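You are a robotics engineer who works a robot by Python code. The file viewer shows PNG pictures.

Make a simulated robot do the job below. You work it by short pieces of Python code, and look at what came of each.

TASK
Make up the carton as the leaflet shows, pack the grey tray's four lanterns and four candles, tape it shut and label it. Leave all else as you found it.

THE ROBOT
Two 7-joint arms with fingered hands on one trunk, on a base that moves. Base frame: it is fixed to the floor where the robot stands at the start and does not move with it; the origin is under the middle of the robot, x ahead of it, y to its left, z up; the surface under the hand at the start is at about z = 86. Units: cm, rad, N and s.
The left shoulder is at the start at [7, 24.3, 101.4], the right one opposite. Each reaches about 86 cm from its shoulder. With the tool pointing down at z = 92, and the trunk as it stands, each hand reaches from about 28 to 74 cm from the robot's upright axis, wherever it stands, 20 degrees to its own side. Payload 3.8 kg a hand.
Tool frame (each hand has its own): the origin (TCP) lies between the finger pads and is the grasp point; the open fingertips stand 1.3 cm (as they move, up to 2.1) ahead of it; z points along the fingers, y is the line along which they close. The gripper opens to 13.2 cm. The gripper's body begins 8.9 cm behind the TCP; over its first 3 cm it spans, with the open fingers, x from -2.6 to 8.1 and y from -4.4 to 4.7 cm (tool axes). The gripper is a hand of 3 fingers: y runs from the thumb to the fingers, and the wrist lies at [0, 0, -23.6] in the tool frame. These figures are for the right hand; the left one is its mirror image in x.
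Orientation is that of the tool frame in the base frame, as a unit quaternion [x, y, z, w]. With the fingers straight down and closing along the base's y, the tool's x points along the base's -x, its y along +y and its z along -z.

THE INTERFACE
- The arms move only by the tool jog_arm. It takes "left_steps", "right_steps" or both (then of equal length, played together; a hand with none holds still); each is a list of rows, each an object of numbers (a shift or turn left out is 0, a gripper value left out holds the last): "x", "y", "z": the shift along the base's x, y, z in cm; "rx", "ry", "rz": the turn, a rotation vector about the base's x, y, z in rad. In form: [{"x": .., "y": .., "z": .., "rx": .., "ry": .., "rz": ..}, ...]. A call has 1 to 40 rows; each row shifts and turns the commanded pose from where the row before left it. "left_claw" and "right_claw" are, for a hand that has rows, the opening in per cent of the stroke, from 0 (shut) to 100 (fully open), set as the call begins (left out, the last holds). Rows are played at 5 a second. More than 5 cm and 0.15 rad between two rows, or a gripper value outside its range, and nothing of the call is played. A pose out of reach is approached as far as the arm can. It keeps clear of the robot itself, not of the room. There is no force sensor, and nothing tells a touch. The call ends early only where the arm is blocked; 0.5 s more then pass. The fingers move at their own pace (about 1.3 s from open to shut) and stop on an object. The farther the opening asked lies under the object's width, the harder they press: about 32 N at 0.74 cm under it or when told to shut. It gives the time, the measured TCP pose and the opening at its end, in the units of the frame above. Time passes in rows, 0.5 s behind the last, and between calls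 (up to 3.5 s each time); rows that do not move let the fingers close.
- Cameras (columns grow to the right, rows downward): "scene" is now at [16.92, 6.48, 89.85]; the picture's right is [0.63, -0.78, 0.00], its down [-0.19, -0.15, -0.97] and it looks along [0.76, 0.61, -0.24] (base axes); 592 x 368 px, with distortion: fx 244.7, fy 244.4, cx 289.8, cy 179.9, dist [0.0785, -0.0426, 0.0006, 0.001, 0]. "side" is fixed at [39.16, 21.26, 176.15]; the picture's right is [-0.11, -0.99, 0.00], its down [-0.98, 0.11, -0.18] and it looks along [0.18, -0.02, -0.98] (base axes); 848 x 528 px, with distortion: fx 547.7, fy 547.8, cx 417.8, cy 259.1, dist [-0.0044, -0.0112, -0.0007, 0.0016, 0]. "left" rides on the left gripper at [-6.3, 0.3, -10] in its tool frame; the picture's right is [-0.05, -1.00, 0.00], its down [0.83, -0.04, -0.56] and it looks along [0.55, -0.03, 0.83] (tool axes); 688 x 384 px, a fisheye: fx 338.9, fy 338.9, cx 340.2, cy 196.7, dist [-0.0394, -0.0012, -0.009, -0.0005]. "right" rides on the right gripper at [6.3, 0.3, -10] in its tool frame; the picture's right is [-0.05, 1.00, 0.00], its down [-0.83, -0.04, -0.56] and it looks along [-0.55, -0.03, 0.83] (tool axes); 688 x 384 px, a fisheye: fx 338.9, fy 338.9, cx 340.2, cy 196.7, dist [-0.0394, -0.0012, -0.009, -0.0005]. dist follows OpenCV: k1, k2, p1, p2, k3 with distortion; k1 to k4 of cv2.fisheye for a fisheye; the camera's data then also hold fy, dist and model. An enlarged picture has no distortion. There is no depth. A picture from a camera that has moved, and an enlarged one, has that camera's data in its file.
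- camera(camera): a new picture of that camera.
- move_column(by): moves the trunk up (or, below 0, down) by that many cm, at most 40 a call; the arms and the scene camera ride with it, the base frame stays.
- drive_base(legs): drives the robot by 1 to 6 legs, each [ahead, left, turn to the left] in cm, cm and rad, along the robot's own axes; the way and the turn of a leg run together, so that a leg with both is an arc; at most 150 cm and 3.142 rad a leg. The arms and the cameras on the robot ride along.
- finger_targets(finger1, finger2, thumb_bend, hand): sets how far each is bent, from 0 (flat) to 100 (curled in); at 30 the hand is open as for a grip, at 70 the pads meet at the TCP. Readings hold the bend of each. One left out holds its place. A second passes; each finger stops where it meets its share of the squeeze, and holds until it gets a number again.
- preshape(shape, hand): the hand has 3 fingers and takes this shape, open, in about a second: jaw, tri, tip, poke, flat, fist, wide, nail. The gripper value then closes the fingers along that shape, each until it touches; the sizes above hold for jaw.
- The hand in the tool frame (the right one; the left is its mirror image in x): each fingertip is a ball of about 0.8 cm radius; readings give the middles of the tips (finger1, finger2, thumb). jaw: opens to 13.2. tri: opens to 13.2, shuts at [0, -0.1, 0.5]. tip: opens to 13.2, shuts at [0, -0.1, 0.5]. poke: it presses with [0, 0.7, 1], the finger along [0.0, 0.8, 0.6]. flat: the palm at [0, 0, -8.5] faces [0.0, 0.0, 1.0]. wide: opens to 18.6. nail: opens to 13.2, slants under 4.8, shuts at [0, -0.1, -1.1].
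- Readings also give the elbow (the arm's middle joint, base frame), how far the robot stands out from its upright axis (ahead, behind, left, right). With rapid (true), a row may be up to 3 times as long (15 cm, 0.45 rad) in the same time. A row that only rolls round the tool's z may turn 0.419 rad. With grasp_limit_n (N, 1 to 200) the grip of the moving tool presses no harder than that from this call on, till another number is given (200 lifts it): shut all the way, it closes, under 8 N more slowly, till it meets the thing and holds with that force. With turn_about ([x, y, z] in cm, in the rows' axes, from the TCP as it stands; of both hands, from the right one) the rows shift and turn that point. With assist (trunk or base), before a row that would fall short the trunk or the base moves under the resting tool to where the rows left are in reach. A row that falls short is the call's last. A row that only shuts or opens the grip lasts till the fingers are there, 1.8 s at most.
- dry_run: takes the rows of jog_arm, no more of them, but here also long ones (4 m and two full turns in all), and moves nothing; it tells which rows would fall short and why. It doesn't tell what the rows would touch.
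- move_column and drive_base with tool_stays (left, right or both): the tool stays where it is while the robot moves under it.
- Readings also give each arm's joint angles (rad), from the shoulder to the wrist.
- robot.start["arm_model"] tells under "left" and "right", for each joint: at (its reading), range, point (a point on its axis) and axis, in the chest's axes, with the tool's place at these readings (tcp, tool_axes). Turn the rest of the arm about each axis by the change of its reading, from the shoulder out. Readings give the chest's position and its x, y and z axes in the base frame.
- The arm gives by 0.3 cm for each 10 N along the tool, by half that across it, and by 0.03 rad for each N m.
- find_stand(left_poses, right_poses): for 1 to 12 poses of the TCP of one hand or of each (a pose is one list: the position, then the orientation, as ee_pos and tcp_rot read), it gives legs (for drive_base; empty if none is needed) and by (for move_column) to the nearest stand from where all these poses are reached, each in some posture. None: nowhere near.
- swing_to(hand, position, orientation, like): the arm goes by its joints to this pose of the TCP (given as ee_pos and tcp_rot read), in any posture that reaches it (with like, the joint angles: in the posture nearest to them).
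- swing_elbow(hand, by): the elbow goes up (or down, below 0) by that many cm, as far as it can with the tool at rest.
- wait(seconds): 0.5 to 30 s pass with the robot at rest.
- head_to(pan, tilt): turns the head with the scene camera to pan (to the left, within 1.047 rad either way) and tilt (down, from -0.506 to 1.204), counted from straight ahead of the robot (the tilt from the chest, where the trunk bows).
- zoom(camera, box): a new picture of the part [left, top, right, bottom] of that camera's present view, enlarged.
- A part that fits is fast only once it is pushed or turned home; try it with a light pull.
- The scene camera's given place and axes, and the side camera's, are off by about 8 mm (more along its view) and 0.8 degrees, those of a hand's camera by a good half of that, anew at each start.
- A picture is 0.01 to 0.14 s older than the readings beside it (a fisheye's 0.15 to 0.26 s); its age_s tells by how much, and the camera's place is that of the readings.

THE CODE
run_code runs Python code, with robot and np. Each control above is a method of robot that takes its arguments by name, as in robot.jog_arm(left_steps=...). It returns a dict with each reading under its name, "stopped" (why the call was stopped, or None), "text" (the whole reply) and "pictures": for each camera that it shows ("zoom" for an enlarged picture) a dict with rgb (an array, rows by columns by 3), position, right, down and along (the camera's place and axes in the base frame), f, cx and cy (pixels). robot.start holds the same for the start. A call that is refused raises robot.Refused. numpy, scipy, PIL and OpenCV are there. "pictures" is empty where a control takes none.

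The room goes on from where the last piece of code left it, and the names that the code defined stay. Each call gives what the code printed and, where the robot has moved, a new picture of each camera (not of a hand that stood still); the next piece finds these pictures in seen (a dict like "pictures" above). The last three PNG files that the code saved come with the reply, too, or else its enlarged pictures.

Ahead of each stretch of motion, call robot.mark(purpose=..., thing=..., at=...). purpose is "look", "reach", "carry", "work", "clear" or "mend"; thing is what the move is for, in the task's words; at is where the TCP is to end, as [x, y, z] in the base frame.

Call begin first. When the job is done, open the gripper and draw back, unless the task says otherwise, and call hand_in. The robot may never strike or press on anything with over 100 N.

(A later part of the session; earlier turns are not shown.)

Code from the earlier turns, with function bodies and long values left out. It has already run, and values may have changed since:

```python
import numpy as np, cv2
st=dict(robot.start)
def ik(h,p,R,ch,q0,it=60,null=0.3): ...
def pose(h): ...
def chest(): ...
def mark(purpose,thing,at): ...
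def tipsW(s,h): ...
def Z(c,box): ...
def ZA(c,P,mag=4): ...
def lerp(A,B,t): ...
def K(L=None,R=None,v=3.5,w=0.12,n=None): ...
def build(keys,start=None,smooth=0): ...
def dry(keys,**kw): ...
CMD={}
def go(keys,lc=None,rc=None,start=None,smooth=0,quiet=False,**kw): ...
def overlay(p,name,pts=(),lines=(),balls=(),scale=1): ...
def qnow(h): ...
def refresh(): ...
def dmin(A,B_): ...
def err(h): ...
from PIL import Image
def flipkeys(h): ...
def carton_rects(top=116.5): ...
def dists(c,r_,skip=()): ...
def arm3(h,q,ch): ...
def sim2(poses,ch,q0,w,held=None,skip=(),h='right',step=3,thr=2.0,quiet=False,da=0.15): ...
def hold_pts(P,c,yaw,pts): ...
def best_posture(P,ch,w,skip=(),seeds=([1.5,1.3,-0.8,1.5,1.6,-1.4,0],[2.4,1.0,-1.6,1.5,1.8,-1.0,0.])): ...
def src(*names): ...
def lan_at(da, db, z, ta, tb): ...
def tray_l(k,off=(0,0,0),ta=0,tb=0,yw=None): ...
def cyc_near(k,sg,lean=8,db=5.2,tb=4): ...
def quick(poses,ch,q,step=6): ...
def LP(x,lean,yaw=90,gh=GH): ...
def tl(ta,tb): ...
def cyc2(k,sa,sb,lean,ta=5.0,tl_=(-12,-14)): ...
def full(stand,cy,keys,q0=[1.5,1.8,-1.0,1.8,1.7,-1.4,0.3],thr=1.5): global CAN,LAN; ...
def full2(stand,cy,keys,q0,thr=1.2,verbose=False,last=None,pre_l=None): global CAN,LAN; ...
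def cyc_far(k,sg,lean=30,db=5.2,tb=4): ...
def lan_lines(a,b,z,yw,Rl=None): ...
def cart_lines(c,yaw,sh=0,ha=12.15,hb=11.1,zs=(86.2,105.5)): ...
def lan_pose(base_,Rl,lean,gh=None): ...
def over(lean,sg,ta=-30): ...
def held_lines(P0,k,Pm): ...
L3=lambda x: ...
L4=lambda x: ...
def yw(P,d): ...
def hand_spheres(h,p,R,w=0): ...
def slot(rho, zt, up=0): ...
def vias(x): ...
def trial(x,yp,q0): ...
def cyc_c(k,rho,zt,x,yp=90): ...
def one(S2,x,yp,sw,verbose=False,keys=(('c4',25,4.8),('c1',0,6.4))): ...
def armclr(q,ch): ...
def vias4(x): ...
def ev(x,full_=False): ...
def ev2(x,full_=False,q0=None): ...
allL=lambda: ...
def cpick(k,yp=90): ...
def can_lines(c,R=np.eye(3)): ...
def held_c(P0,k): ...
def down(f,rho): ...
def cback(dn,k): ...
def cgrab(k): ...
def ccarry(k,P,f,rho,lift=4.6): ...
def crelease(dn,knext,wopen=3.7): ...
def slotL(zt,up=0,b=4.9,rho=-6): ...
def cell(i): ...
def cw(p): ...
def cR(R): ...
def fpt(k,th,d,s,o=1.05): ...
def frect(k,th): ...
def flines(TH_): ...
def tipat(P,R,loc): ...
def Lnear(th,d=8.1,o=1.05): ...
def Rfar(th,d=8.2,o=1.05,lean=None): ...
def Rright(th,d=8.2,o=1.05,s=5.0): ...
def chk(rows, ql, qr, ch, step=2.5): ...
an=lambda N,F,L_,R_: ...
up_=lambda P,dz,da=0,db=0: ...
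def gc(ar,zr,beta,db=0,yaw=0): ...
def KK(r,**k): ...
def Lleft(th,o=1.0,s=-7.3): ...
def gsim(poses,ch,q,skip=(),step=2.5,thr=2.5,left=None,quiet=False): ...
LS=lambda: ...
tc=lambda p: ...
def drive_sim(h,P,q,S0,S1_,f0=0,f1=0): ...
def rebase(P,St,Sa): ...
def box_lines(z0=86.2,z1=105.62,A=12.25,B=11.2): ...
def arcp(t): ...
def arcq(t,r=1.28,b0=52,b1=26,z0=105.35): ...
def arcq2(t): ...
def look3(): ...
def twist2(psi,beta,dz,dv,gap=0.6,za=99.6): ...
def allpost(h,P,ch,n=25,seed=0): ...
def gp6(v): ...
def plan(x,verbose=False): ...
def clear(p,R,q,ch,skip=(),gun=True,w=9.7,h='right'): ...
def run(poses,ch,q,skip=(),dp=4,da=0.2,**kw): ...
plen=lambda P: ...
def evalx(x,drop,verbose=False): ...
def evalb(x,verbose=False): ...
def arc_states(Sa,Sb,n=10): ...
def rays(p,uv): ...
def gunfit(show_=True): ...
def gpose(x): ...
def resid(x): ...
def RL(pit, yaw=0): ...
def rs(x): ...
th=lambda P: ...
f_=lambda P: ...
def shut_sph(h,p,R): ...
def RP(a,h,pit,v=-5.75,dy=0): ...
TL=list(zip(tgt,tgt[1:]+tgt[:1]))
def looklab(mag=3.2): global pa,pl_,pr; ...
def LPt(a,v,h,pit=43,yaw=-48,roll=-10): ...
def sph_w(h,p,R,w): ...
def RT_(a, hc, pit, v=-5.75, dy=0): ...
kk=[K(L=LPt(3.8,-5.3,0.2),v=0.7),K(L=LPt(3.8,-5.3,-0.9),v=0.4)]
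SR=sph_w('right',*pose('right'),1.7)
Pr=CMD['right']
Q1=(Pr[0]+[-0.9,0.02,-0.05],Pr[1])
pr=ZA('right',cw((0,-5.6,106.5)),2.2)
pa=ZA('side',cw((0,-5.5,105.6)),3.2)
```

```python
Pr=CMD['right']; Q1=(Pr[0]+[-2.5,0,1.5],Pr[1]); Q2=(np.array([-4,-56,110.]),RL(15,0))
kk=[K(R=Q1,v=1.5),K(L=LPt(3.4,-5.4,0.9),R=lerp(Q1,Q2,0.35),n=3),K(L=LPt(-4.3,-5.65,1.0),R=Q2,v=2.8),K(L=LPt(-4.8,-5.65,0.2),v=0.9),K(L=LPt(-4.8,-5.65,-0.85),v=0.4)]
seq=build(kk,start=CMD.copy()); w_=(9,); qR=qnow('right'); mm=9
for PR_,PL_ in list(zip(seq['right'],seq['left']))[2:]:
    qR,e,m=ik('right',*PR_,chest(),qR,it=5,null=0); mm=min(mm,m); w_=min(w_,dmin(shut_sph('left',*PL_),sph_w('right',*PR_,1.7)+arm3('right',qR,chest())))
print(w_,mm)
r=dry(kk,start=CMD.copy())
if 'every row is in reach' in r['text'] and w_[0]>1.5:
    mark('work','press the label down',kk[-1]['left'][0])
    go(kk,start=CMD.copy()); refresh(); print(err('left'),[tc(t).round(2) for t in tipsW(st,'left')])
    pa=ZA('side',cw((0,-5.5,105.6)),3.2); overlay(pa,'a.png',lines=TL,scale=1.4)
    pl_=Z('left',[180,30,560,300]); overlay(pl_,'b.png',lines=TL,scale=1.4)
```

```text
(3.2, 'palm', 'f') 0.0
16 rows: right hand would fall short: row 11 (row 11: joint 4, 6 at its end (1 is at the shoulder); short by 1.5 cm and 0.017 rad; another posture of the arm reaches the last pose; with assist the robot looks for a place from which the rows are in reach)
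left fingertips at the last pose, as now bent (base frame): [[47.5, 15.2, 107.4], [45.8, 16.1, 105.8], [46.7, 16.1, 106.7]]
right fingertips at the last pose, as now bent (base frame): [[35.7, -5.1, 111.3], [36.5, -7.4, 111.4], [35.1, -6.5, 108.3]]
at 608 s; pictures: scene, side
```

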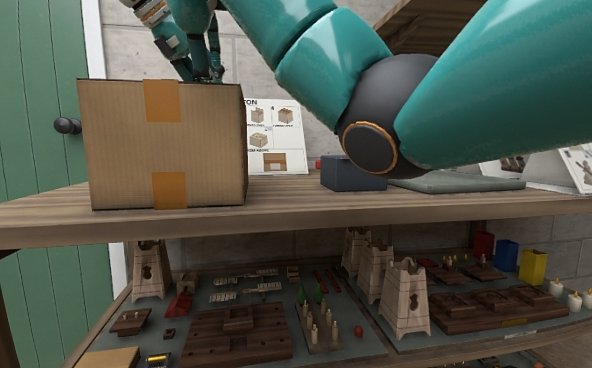

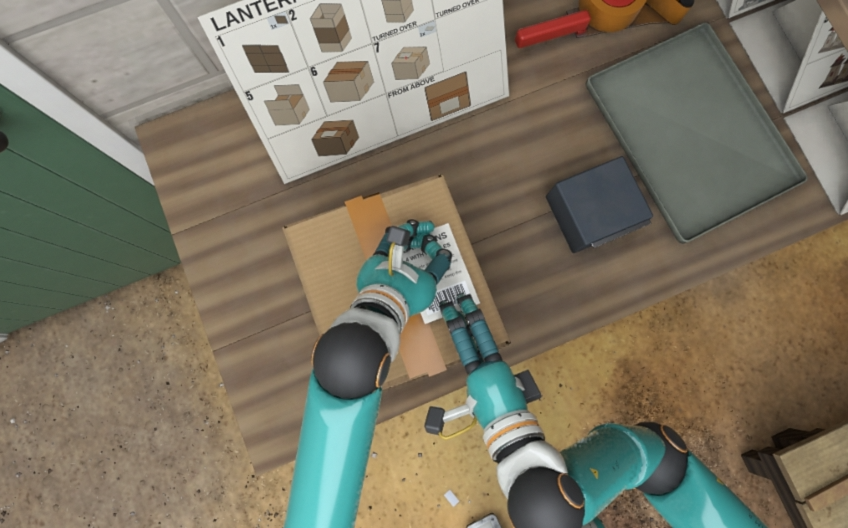

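```python
Q2=(np.array([4.5,-55,109.5]),RL(4,52))
kk=[K(R=Q1,v=1.5),K(L=LPt(3.4,-5.4,0.9),R=(np.array([5.5,-44,111.]),RL(19,14)),n=3),K(L=LPt(-4.3,-5.65,1.0),R=Q2,v=2.8,w=0.13),K(L=LPt(-4.8,-5.65,0.2),v=0.9),K(L=LPt(-4.8,-5.65,-0.85),v=0.4)]
seq=build(kk,start=CMD.copy()); w_=(9,); qR=qnow('right'); mm=9; c_=(9,)
for PR_,PL_ in list(zip(seq['right'],seq['left']))[2:]:
    qR,e,m=ik('right',*PR_,chest(),qR,it=5,null=0); mm=min(mm,m); w_=min(w_,dmin(shut_sph('left',*PL_),sph_w('right',*PR_,1.7)+arm3('right',qR,chest()))); c_=min(c_,clear(*PR_,qR,chest(),gun=False,w=1.7))
print(w_,mm,c_,qR.round(2))
r=dry(kk,start=CMD.copy())
if 'every row is in reach' in r['text'] and w_[0]>1.5 and c_[0]>0.8:
    mark('work','press the label down',kk[-1]['left'][0])
    go(kk,start=CMD.copy()); refresh(); print(err('left'),[tc(t).round(2) for t in tipsW(st,'left')])
    pa=ZA('side',cw((0,-5.5,105.6)),3.2); overlay(pa,'a.png',lines=TL,scale=1.4)
    pl_=Z('left',[180,30,560,300]); overlay(pl_,'b.png',lines=TL,scale=1.4)
    pr=ZA('right',cw((0,-5.6,105.7)),5); Image.fromarray(pr['rgb']).rotate(90,expand=True).resize((1032,1032)).save('c.png')
```

```text
(3.2, 'palm', 'f') 0.07658767039569758 (2.33283578701633, 'carton', 'f') [ 1.09  0.5   0.33  2.    1.25 -1.29 -0.3 ]
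16 rows: every row is in reach
left fingertips at the last pose, as now bent (base frame): [[47.5, 15.2, 107.4], [45.8, 16.1, 105.8], [46.7, 16.1, 106.7]]
right fingertips at the last pose, as now bent (base frame): [[42.2, -2.2, 111.0], [44.5, -3.0, 111.1], [43.2, -3.0, 107.8]]
left err [-0.03 -0.05  0.68] 0.6 deg
right err [ 0.04 -0.11  0.  ] 0.3 deg
[-0.05  0.    0.68] [array([ -3.72,  -6.94, 107.94]), array([ -5.  ,  -5.72, 106.4 ]), array([ -4.22,  -5.93, 107.34])]
at 612 s; pictures: scene, right, left, side, a.png, b.png, c.png
```

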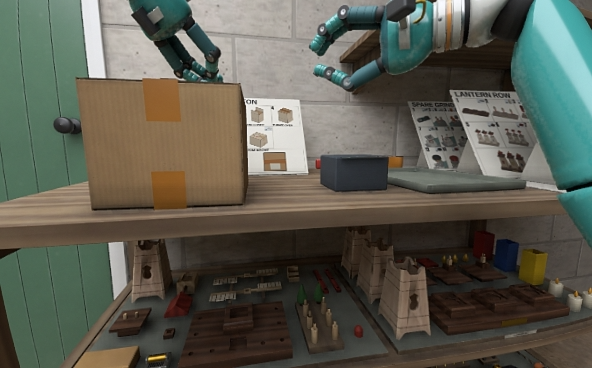

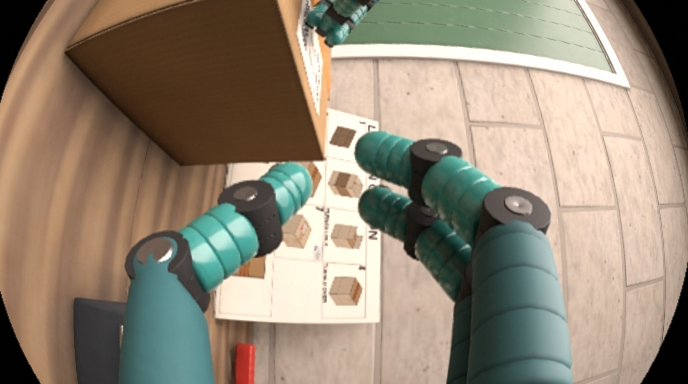

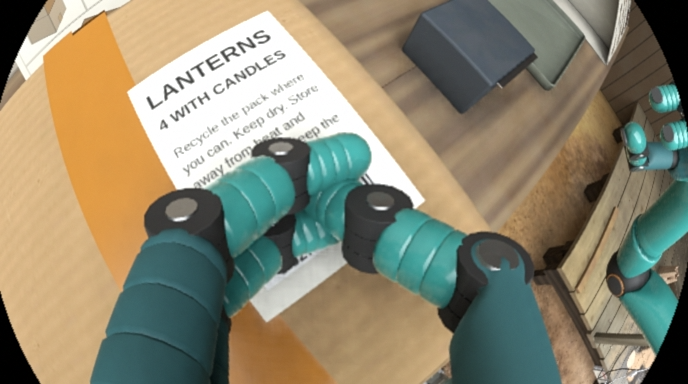

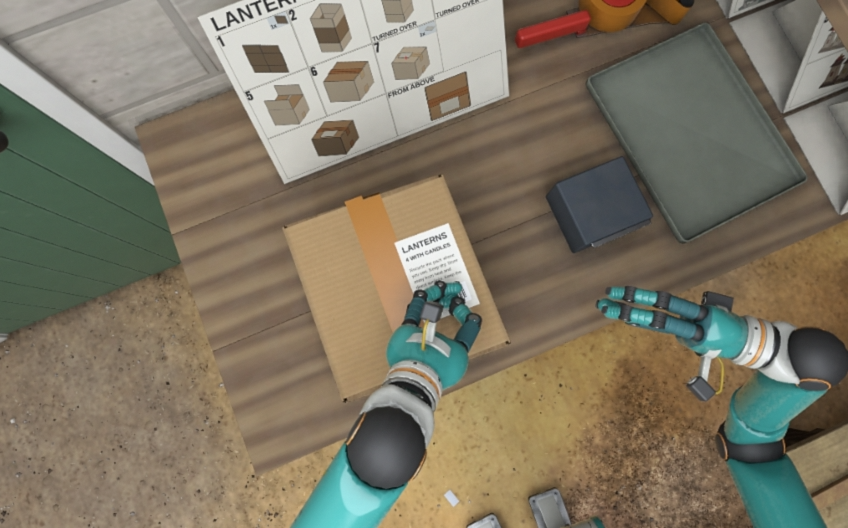

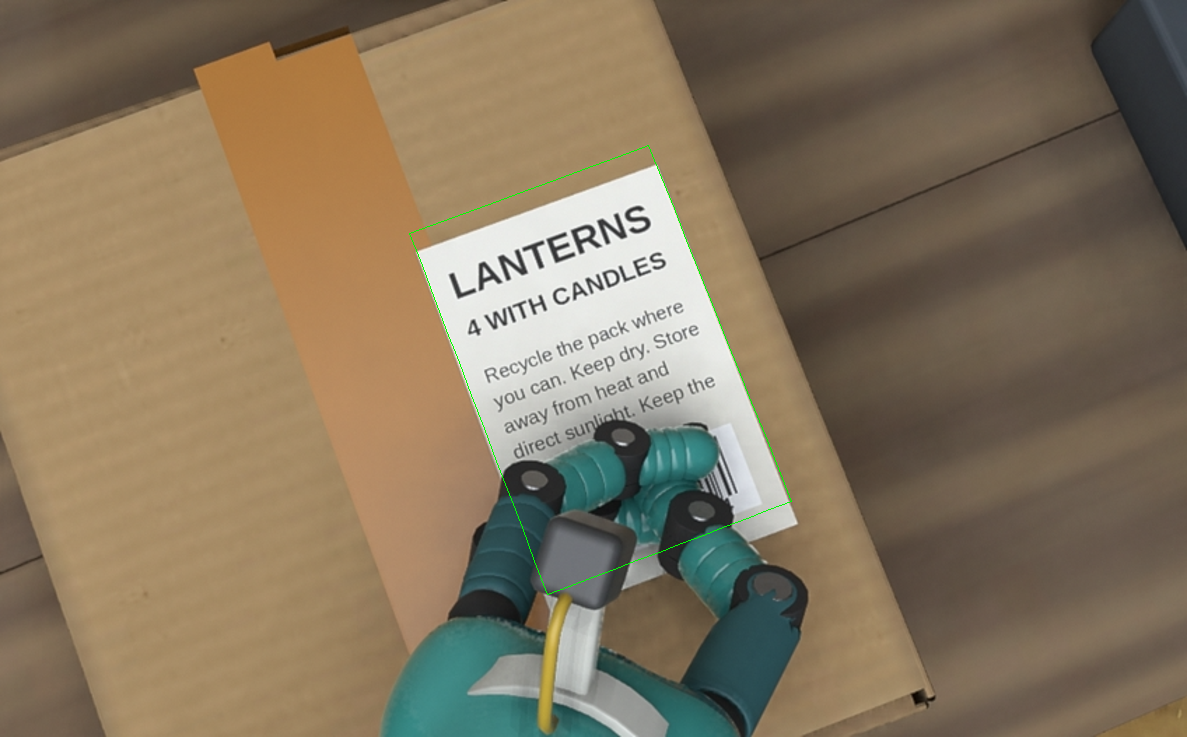

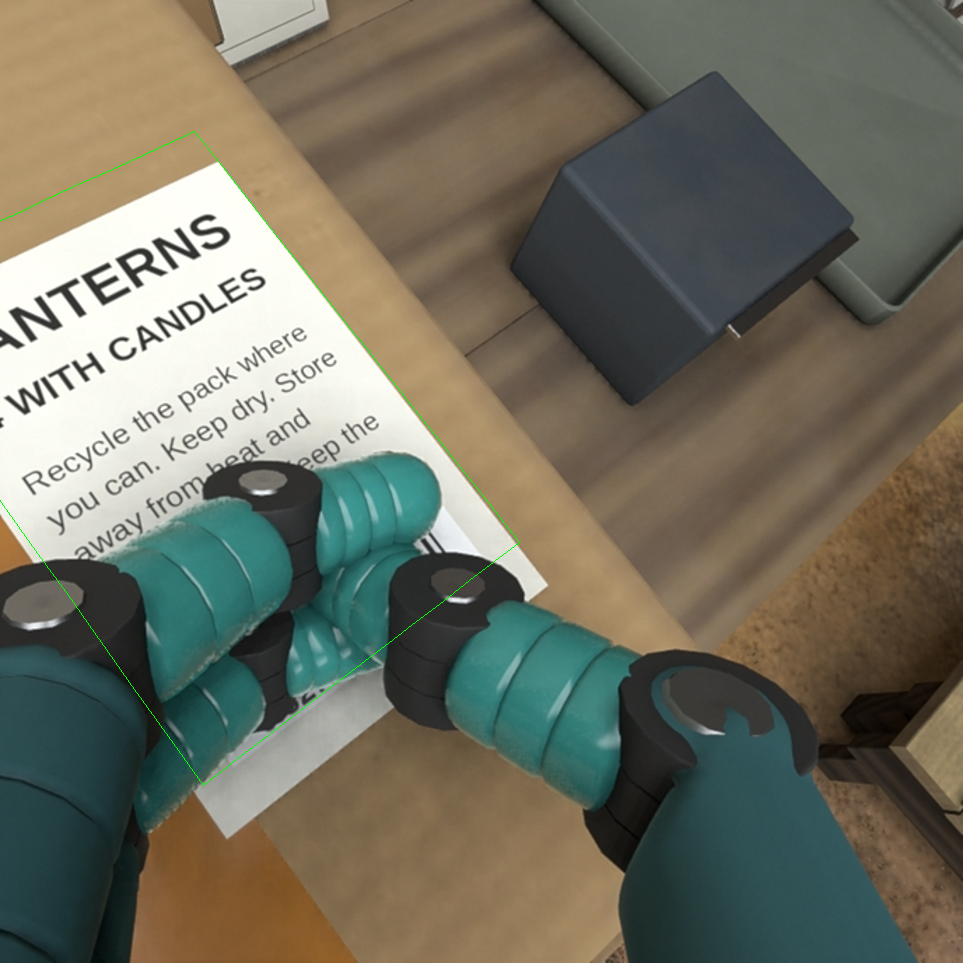

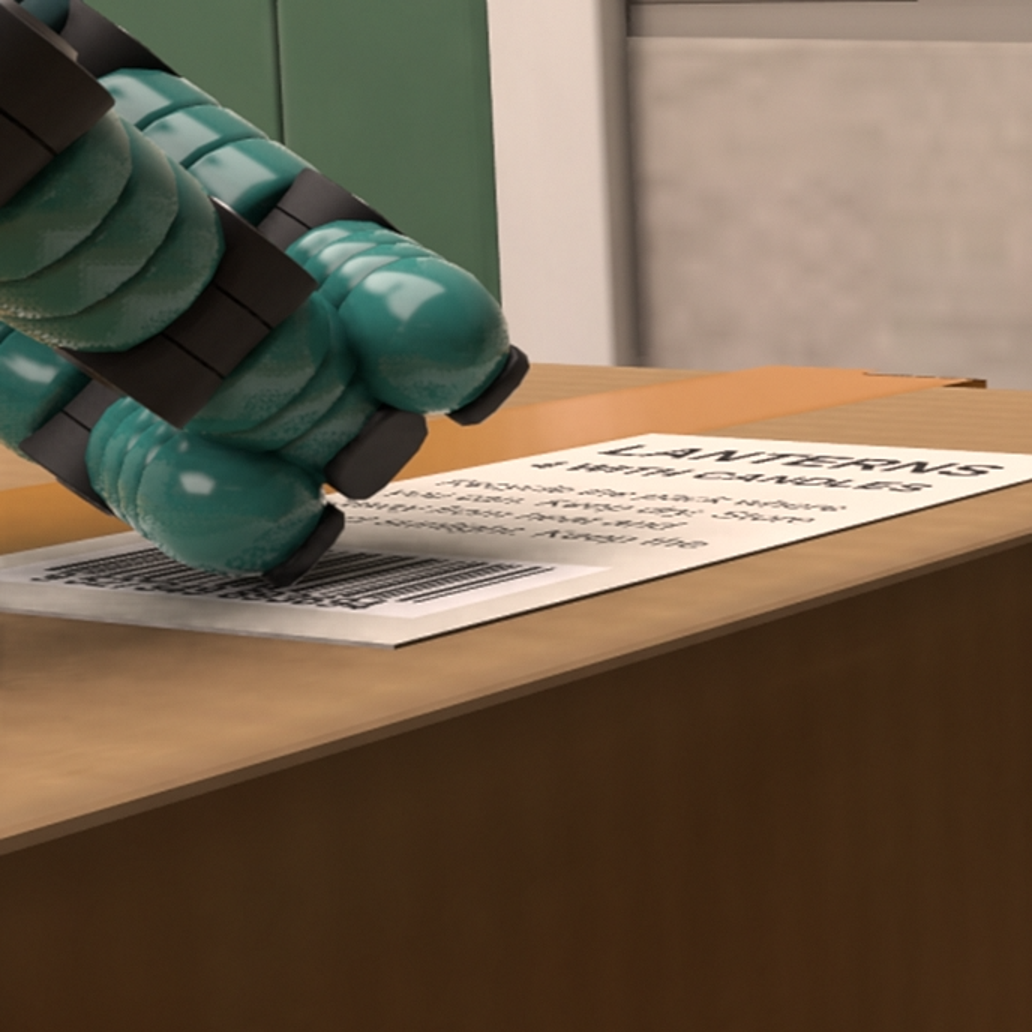

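```python
def WP(a,v,h=-0.55): return LPt(a,v,h,52,-32,0)
r=dry([K(L=WP(-2.8,-5.65)),K(L=WP(4.4,-5.65)),K(L=WP(4.4,-3.0)),K(L=WP(-5.4,-3.0)),K(L=WP(-5.4,-8.3)),K(L=WP(4.4,-8.3))],start=CMD.copy())
ref=ZA('side',cw((0,-5.5,105.6)),3.2)
if 'every row is in reach' in r['text']:
    mark('work','smooth the label down',WP(4.4,-5.65)[0])
    go([K(L=LPt(-4.6,-5.65,-0.55,45,-44,-8),n=1),K(L=WP(-2.8,-5.65),v=0.6,w=0.07)],start=CMD.copy()); refresh(); print(err('left'),[tc(t).round(2) for t in tipsW(st,'left')],st['left_bend'])
    pa=ZA('side',cw((0,-5.5,105.6)),3.2); overlay(pa,'a.png',lines=TL,scale=1.4)
    pr=ZA('right',cw((0,-5.6,105.7)),5); Image.fromarray(pr['rgb']).rotate(90,expand=True).resize((1032,1032)).save('c.png')
```

```text
15 rows: every row is in reach
left fingertips at the last pose, as now bent (base frame): [[57.4, 15.1, 107.3], [55.5, 15.9, 106.1], [56.4, 15.9, 106.9]]
left err [-0.02 -0.09  0.44] 0.5 deg
settled left [-0.15 -0.12 -0.05]
[-0.17 -0.21  0.39] [array([ -1.56,  -7.25, 107.62]), array([ -3.1 ,  -5.98, 106.39]), array([ -2.23,  -6.24, 107.25])] [74.0, 73.0, 74.0]
at 614 s; pictures: scene, left, side, a.png, c.png
```

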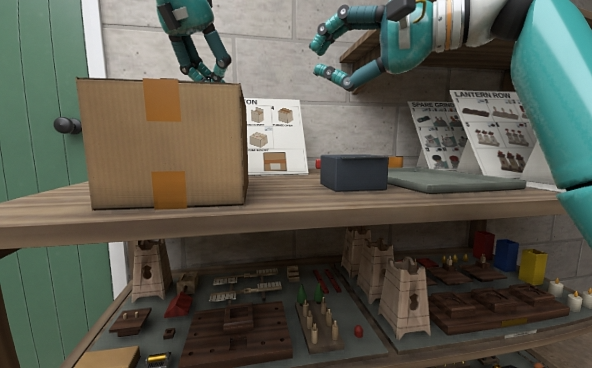

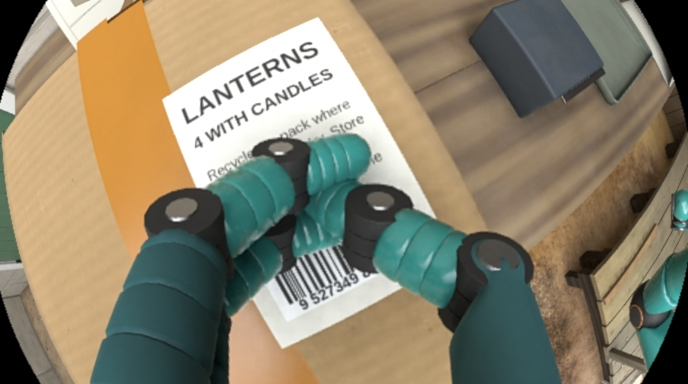

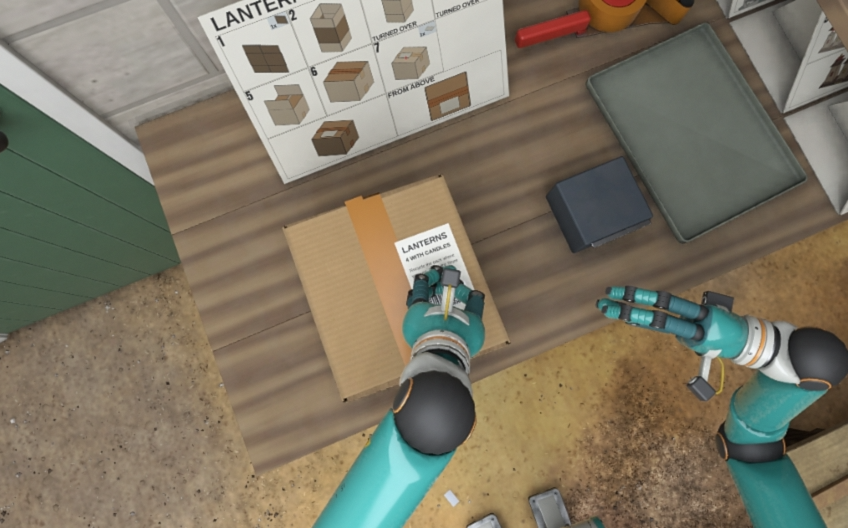

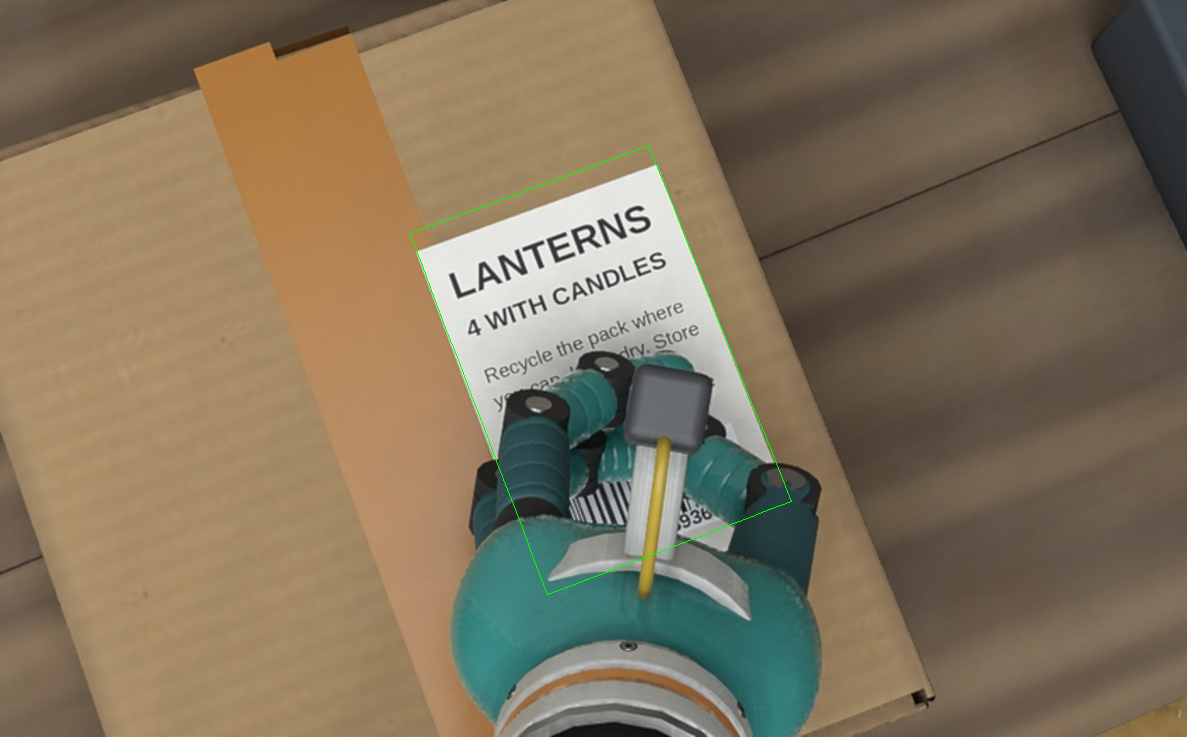

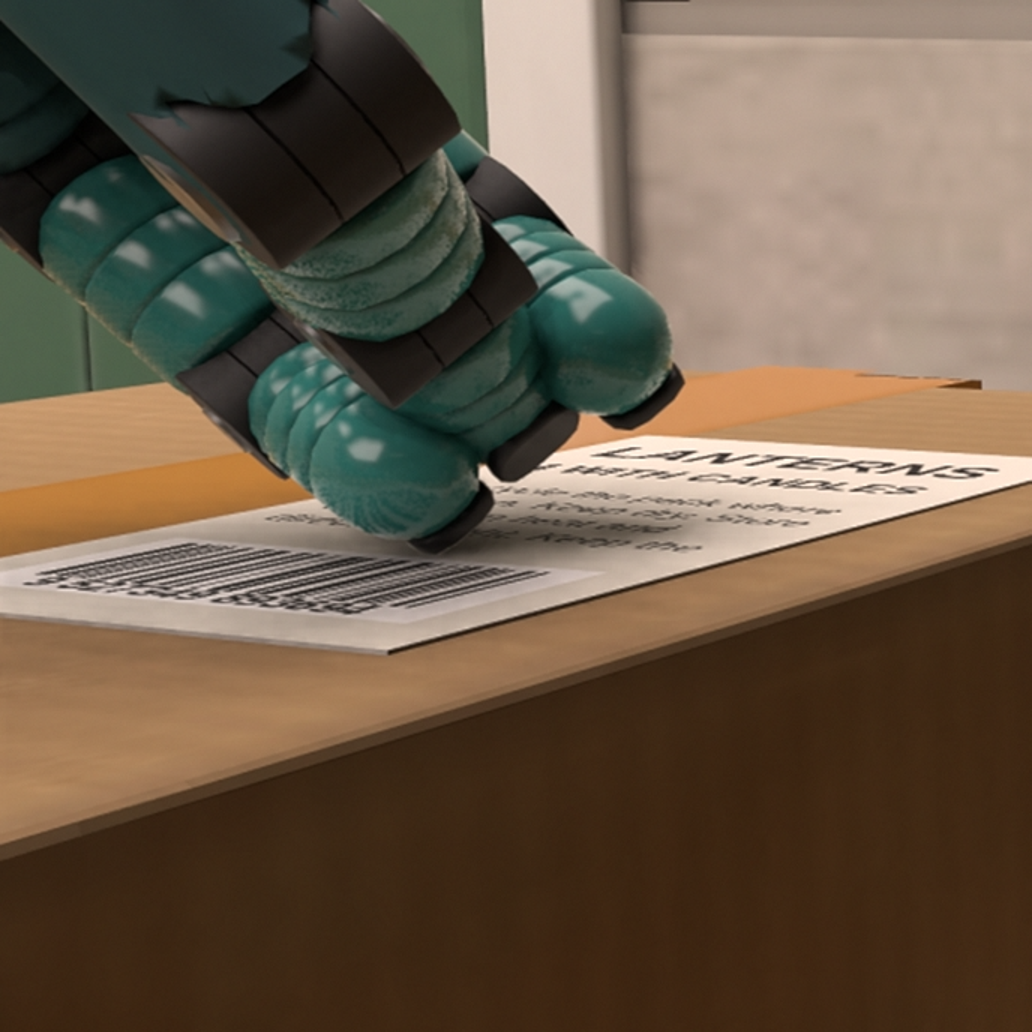

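```python
H=-0.7
kk=[K(L=WP(-1.8,-5.5,H),v=1.0),K(L=WP(4.0,-5.5,H),v=1.0),K(L=WP(4.0,-2.9,H),v=1.0),K(L=WP(-5.2,-2.9,H),v=1.1),K(L=WP(-5.2,-8.0,H),v=1.1),K(L=WP(4.0,-8.0,H),v=1.1)]
mark('work','smooth the label down',kk[-1]['left'][0])
go(kk,start=CMD.copy()); refresh(); print(err('left'),[tc(t).round(2) for t in tipsW(st,'left')],st['left_bend'])
pa=ZA('side',cw((0,-5.5,105.6)),3.2); overlay(pa,'a.png',lines=TL,scale=1.4)
pr=ZA('right',cw((0,-5.6,105.7)),5); Image.fromarray(pr['rgb']).rotate(90,expand=True).resize((1032,1032)).save('c.png')
```

```text
left err [-0.06 -0.15  0.46] 0.2 deg
[-0.07 -0.12  0.56] [array([  5.35,  -9.51, 107.65]), array([  3.59,  -8.28, 106.55]), array([  4.67,  -8.49, 107.28])] [74.0, 74.0, 74.0]
at 621 s; pictures: scene, left, side, a.png, c.png
```

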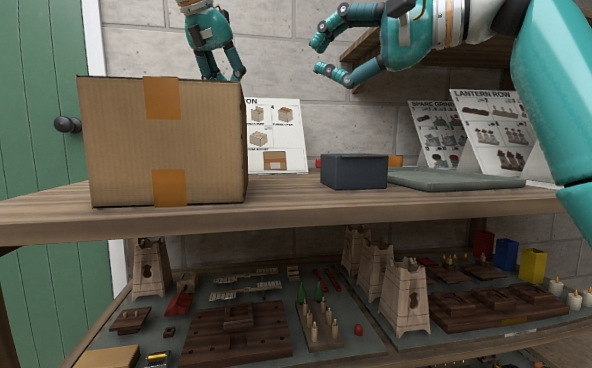

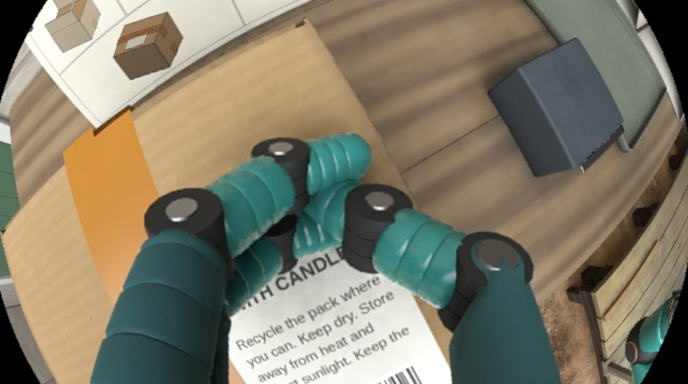

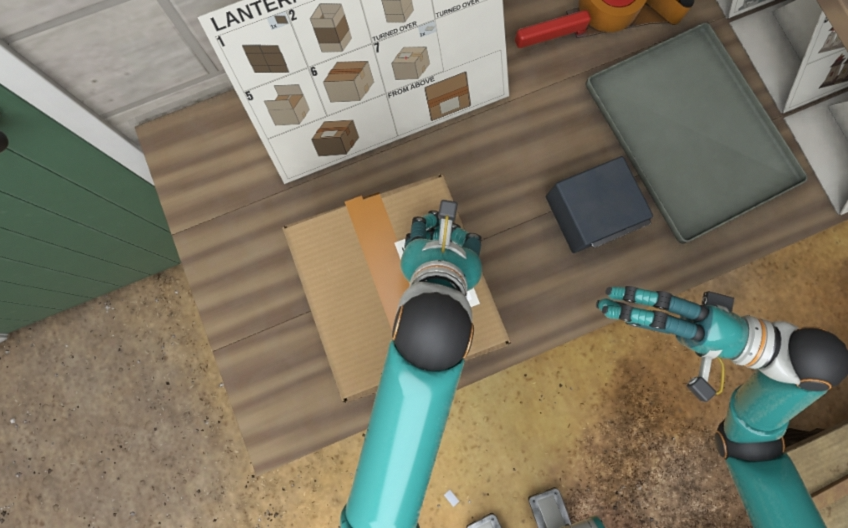

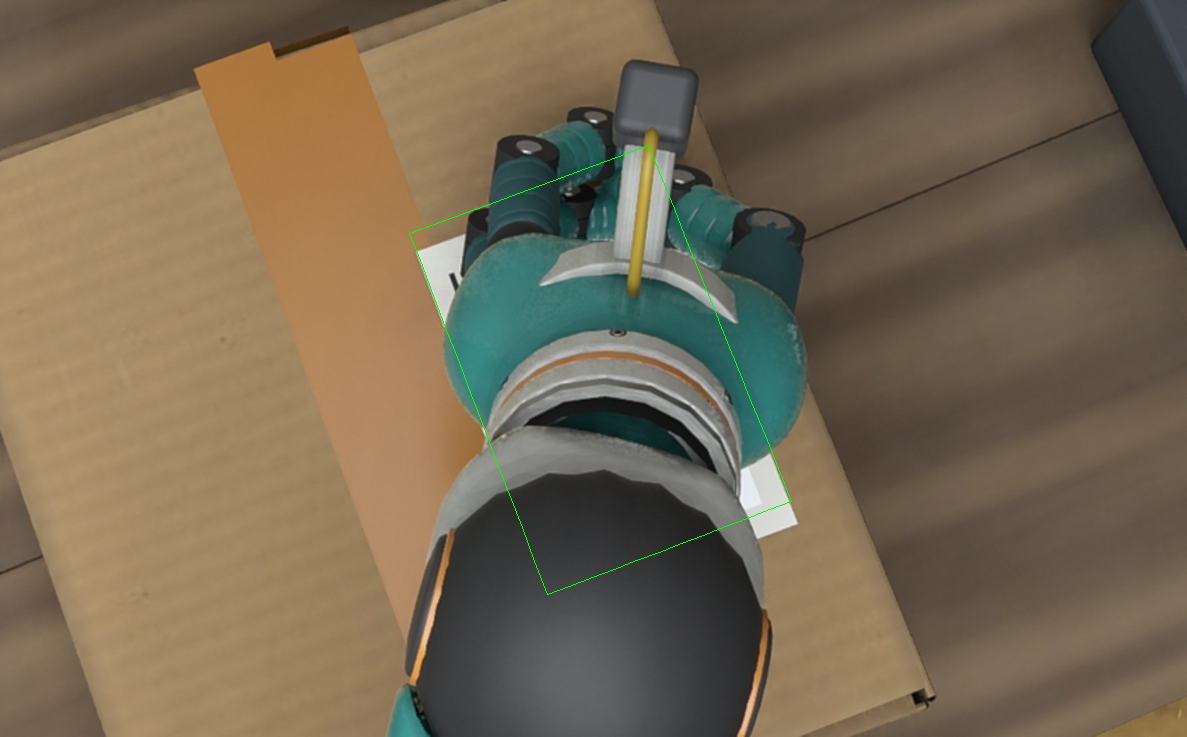

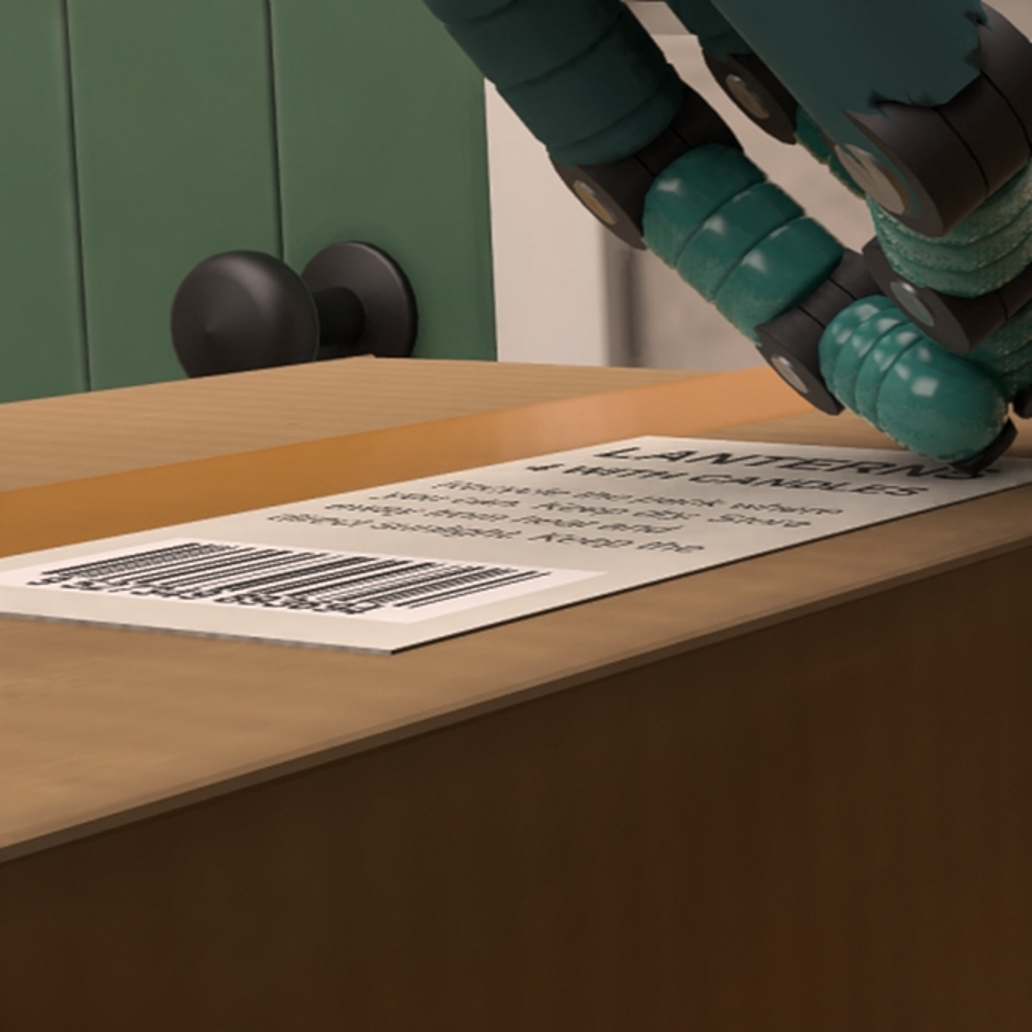

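```python
TPs=lambda a,h: LPt(a,-5.6,h,33,-36,0)
S=shut_sph('left',*TPs(2,-0.3)); print('low',min(s[0][2]-s[1] for s in S[2:7]+S[9:14]+S[16:])-105.62)
mark('work','check that the label sticks',TPs(3.6,-0.3)[0])
go([K(L=WP(3.8,-7.6,0.6),v=0.7),K(L=TPs(2.2,0.5),v=1.2,w=0.11)],start=CMD.copy()); refresh(); e0=err('left'); print(e0,[tc(t).round(2) for t in tipsW(st,'left')])
ref=ZA('side',cw((0,-5.5,105.6)),3.2); overlay(ref,'a.png',lines=TL,scale=1.4)
pr=ZA('right',cw((2,-5.6,105.7)),6); Image.fromarray(pr['rgb']).rotate(90,expand=True).resize((1032,1032)).save('c.png')
```

```text
low 0.5006122362554493
left err [0.   0.08 0.2 ] 0.1 deg
[-0.    0.04  0.15] [array([  3.07,  -6.74, 108.98]), array([  2.12,  -5.55, 107.09]), array([  2.62,  -5.78, 108.28])]
at 623 s; pictures: scene, left, side, a.png, c.png
```

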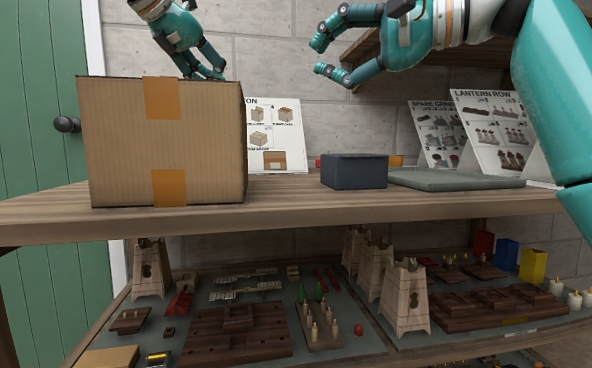

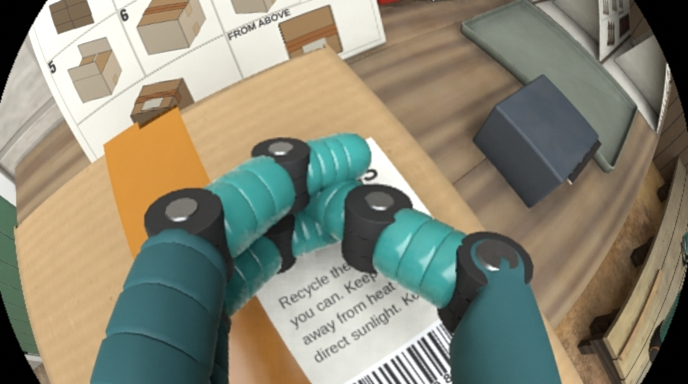

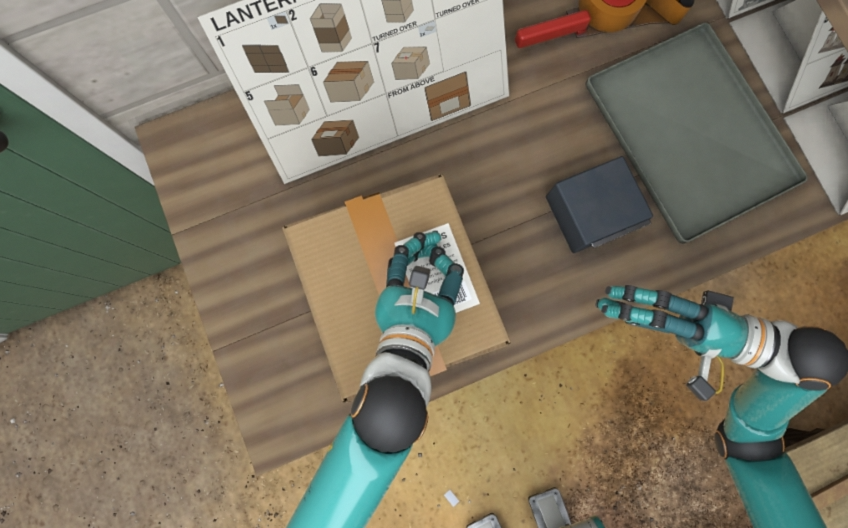

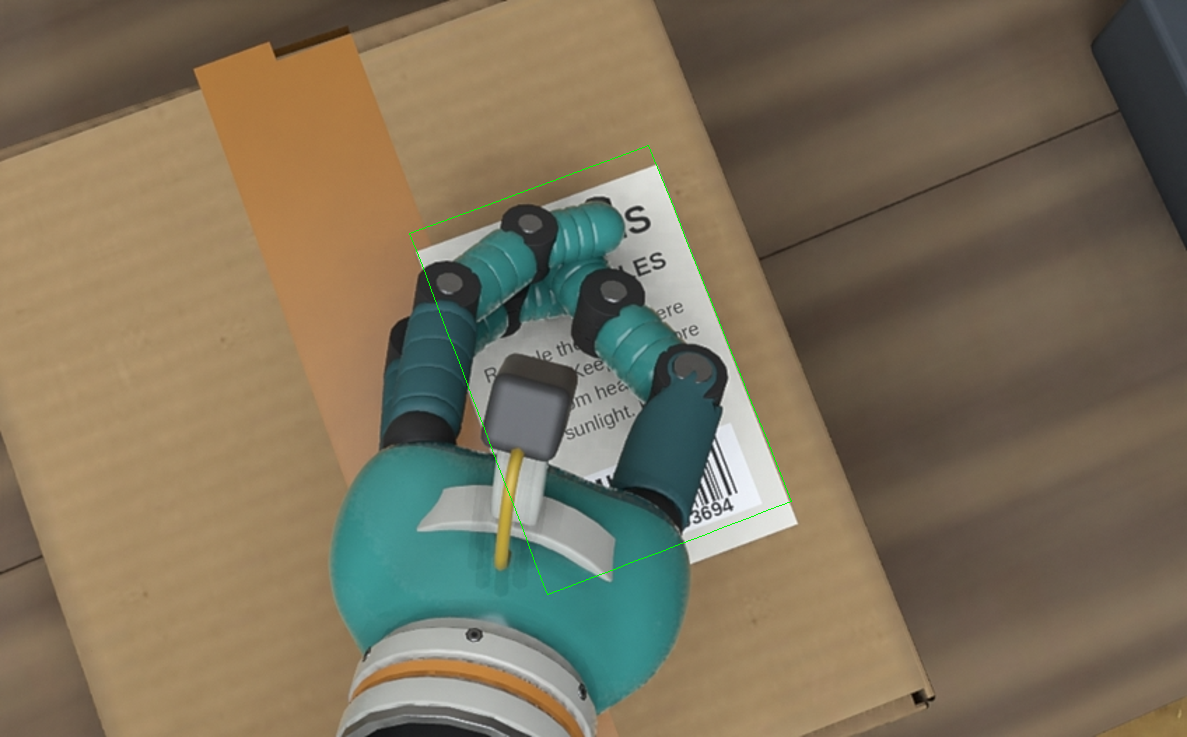

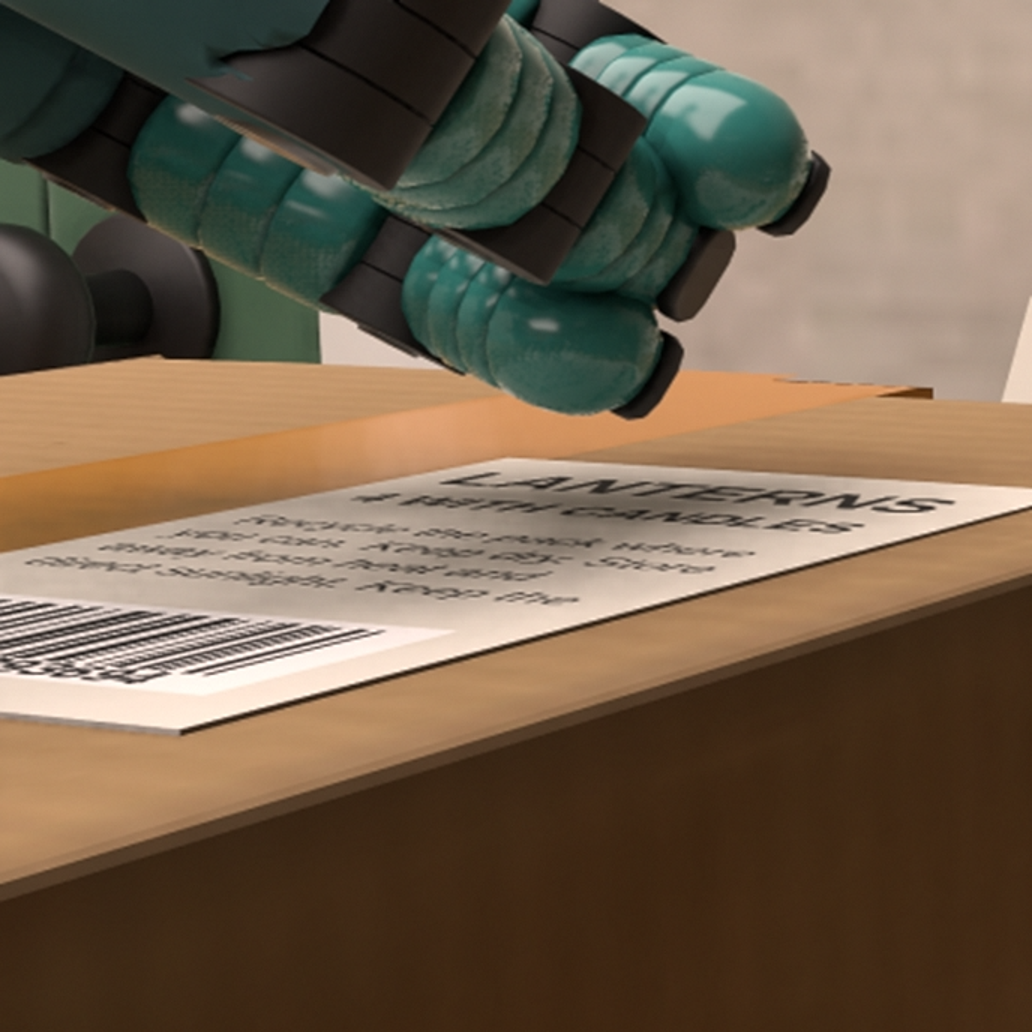

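```python
TPs=lambda a,h: LPt(a,-5.6,h,23,-36,0)
go([K(L=TPs(2.2,-0.38),v=0.3,w=0.07),K(L=TPs(3.4,-0.38),v=0.3)],start=CMD.copy()); refresh(); print(err('left')-e0,[tc(t).round(2) for t in tipsW(st,'left')],st['left_bend'])
pa=ZA('side',cw((0,-5.5,105.6)),3.2); overlay(pa,'a.png',lines=TL,scale=1.4)
pr=ZA('right',cw((2,-5.6,105.7)),6); Image.fromarray(pr['rgb']).rotate(90,expand=True).resize((1032,1032)).save('c.png')
```

```text
left err [-0.13  0.13 -0.05] 0.2 deg
settled left [ 0.11 -0.04  0.28]
[-0.02  0.06  0.08] [array([  3.96,  -6.49, 108.39]), array([  3.16,  -5.57, 106.39]), array([  3.62,  -5.61, 107.55])] [74.0, 73.0, 74.0]
at 624 s; pictures: scene, left, side, a.png, c.png
```

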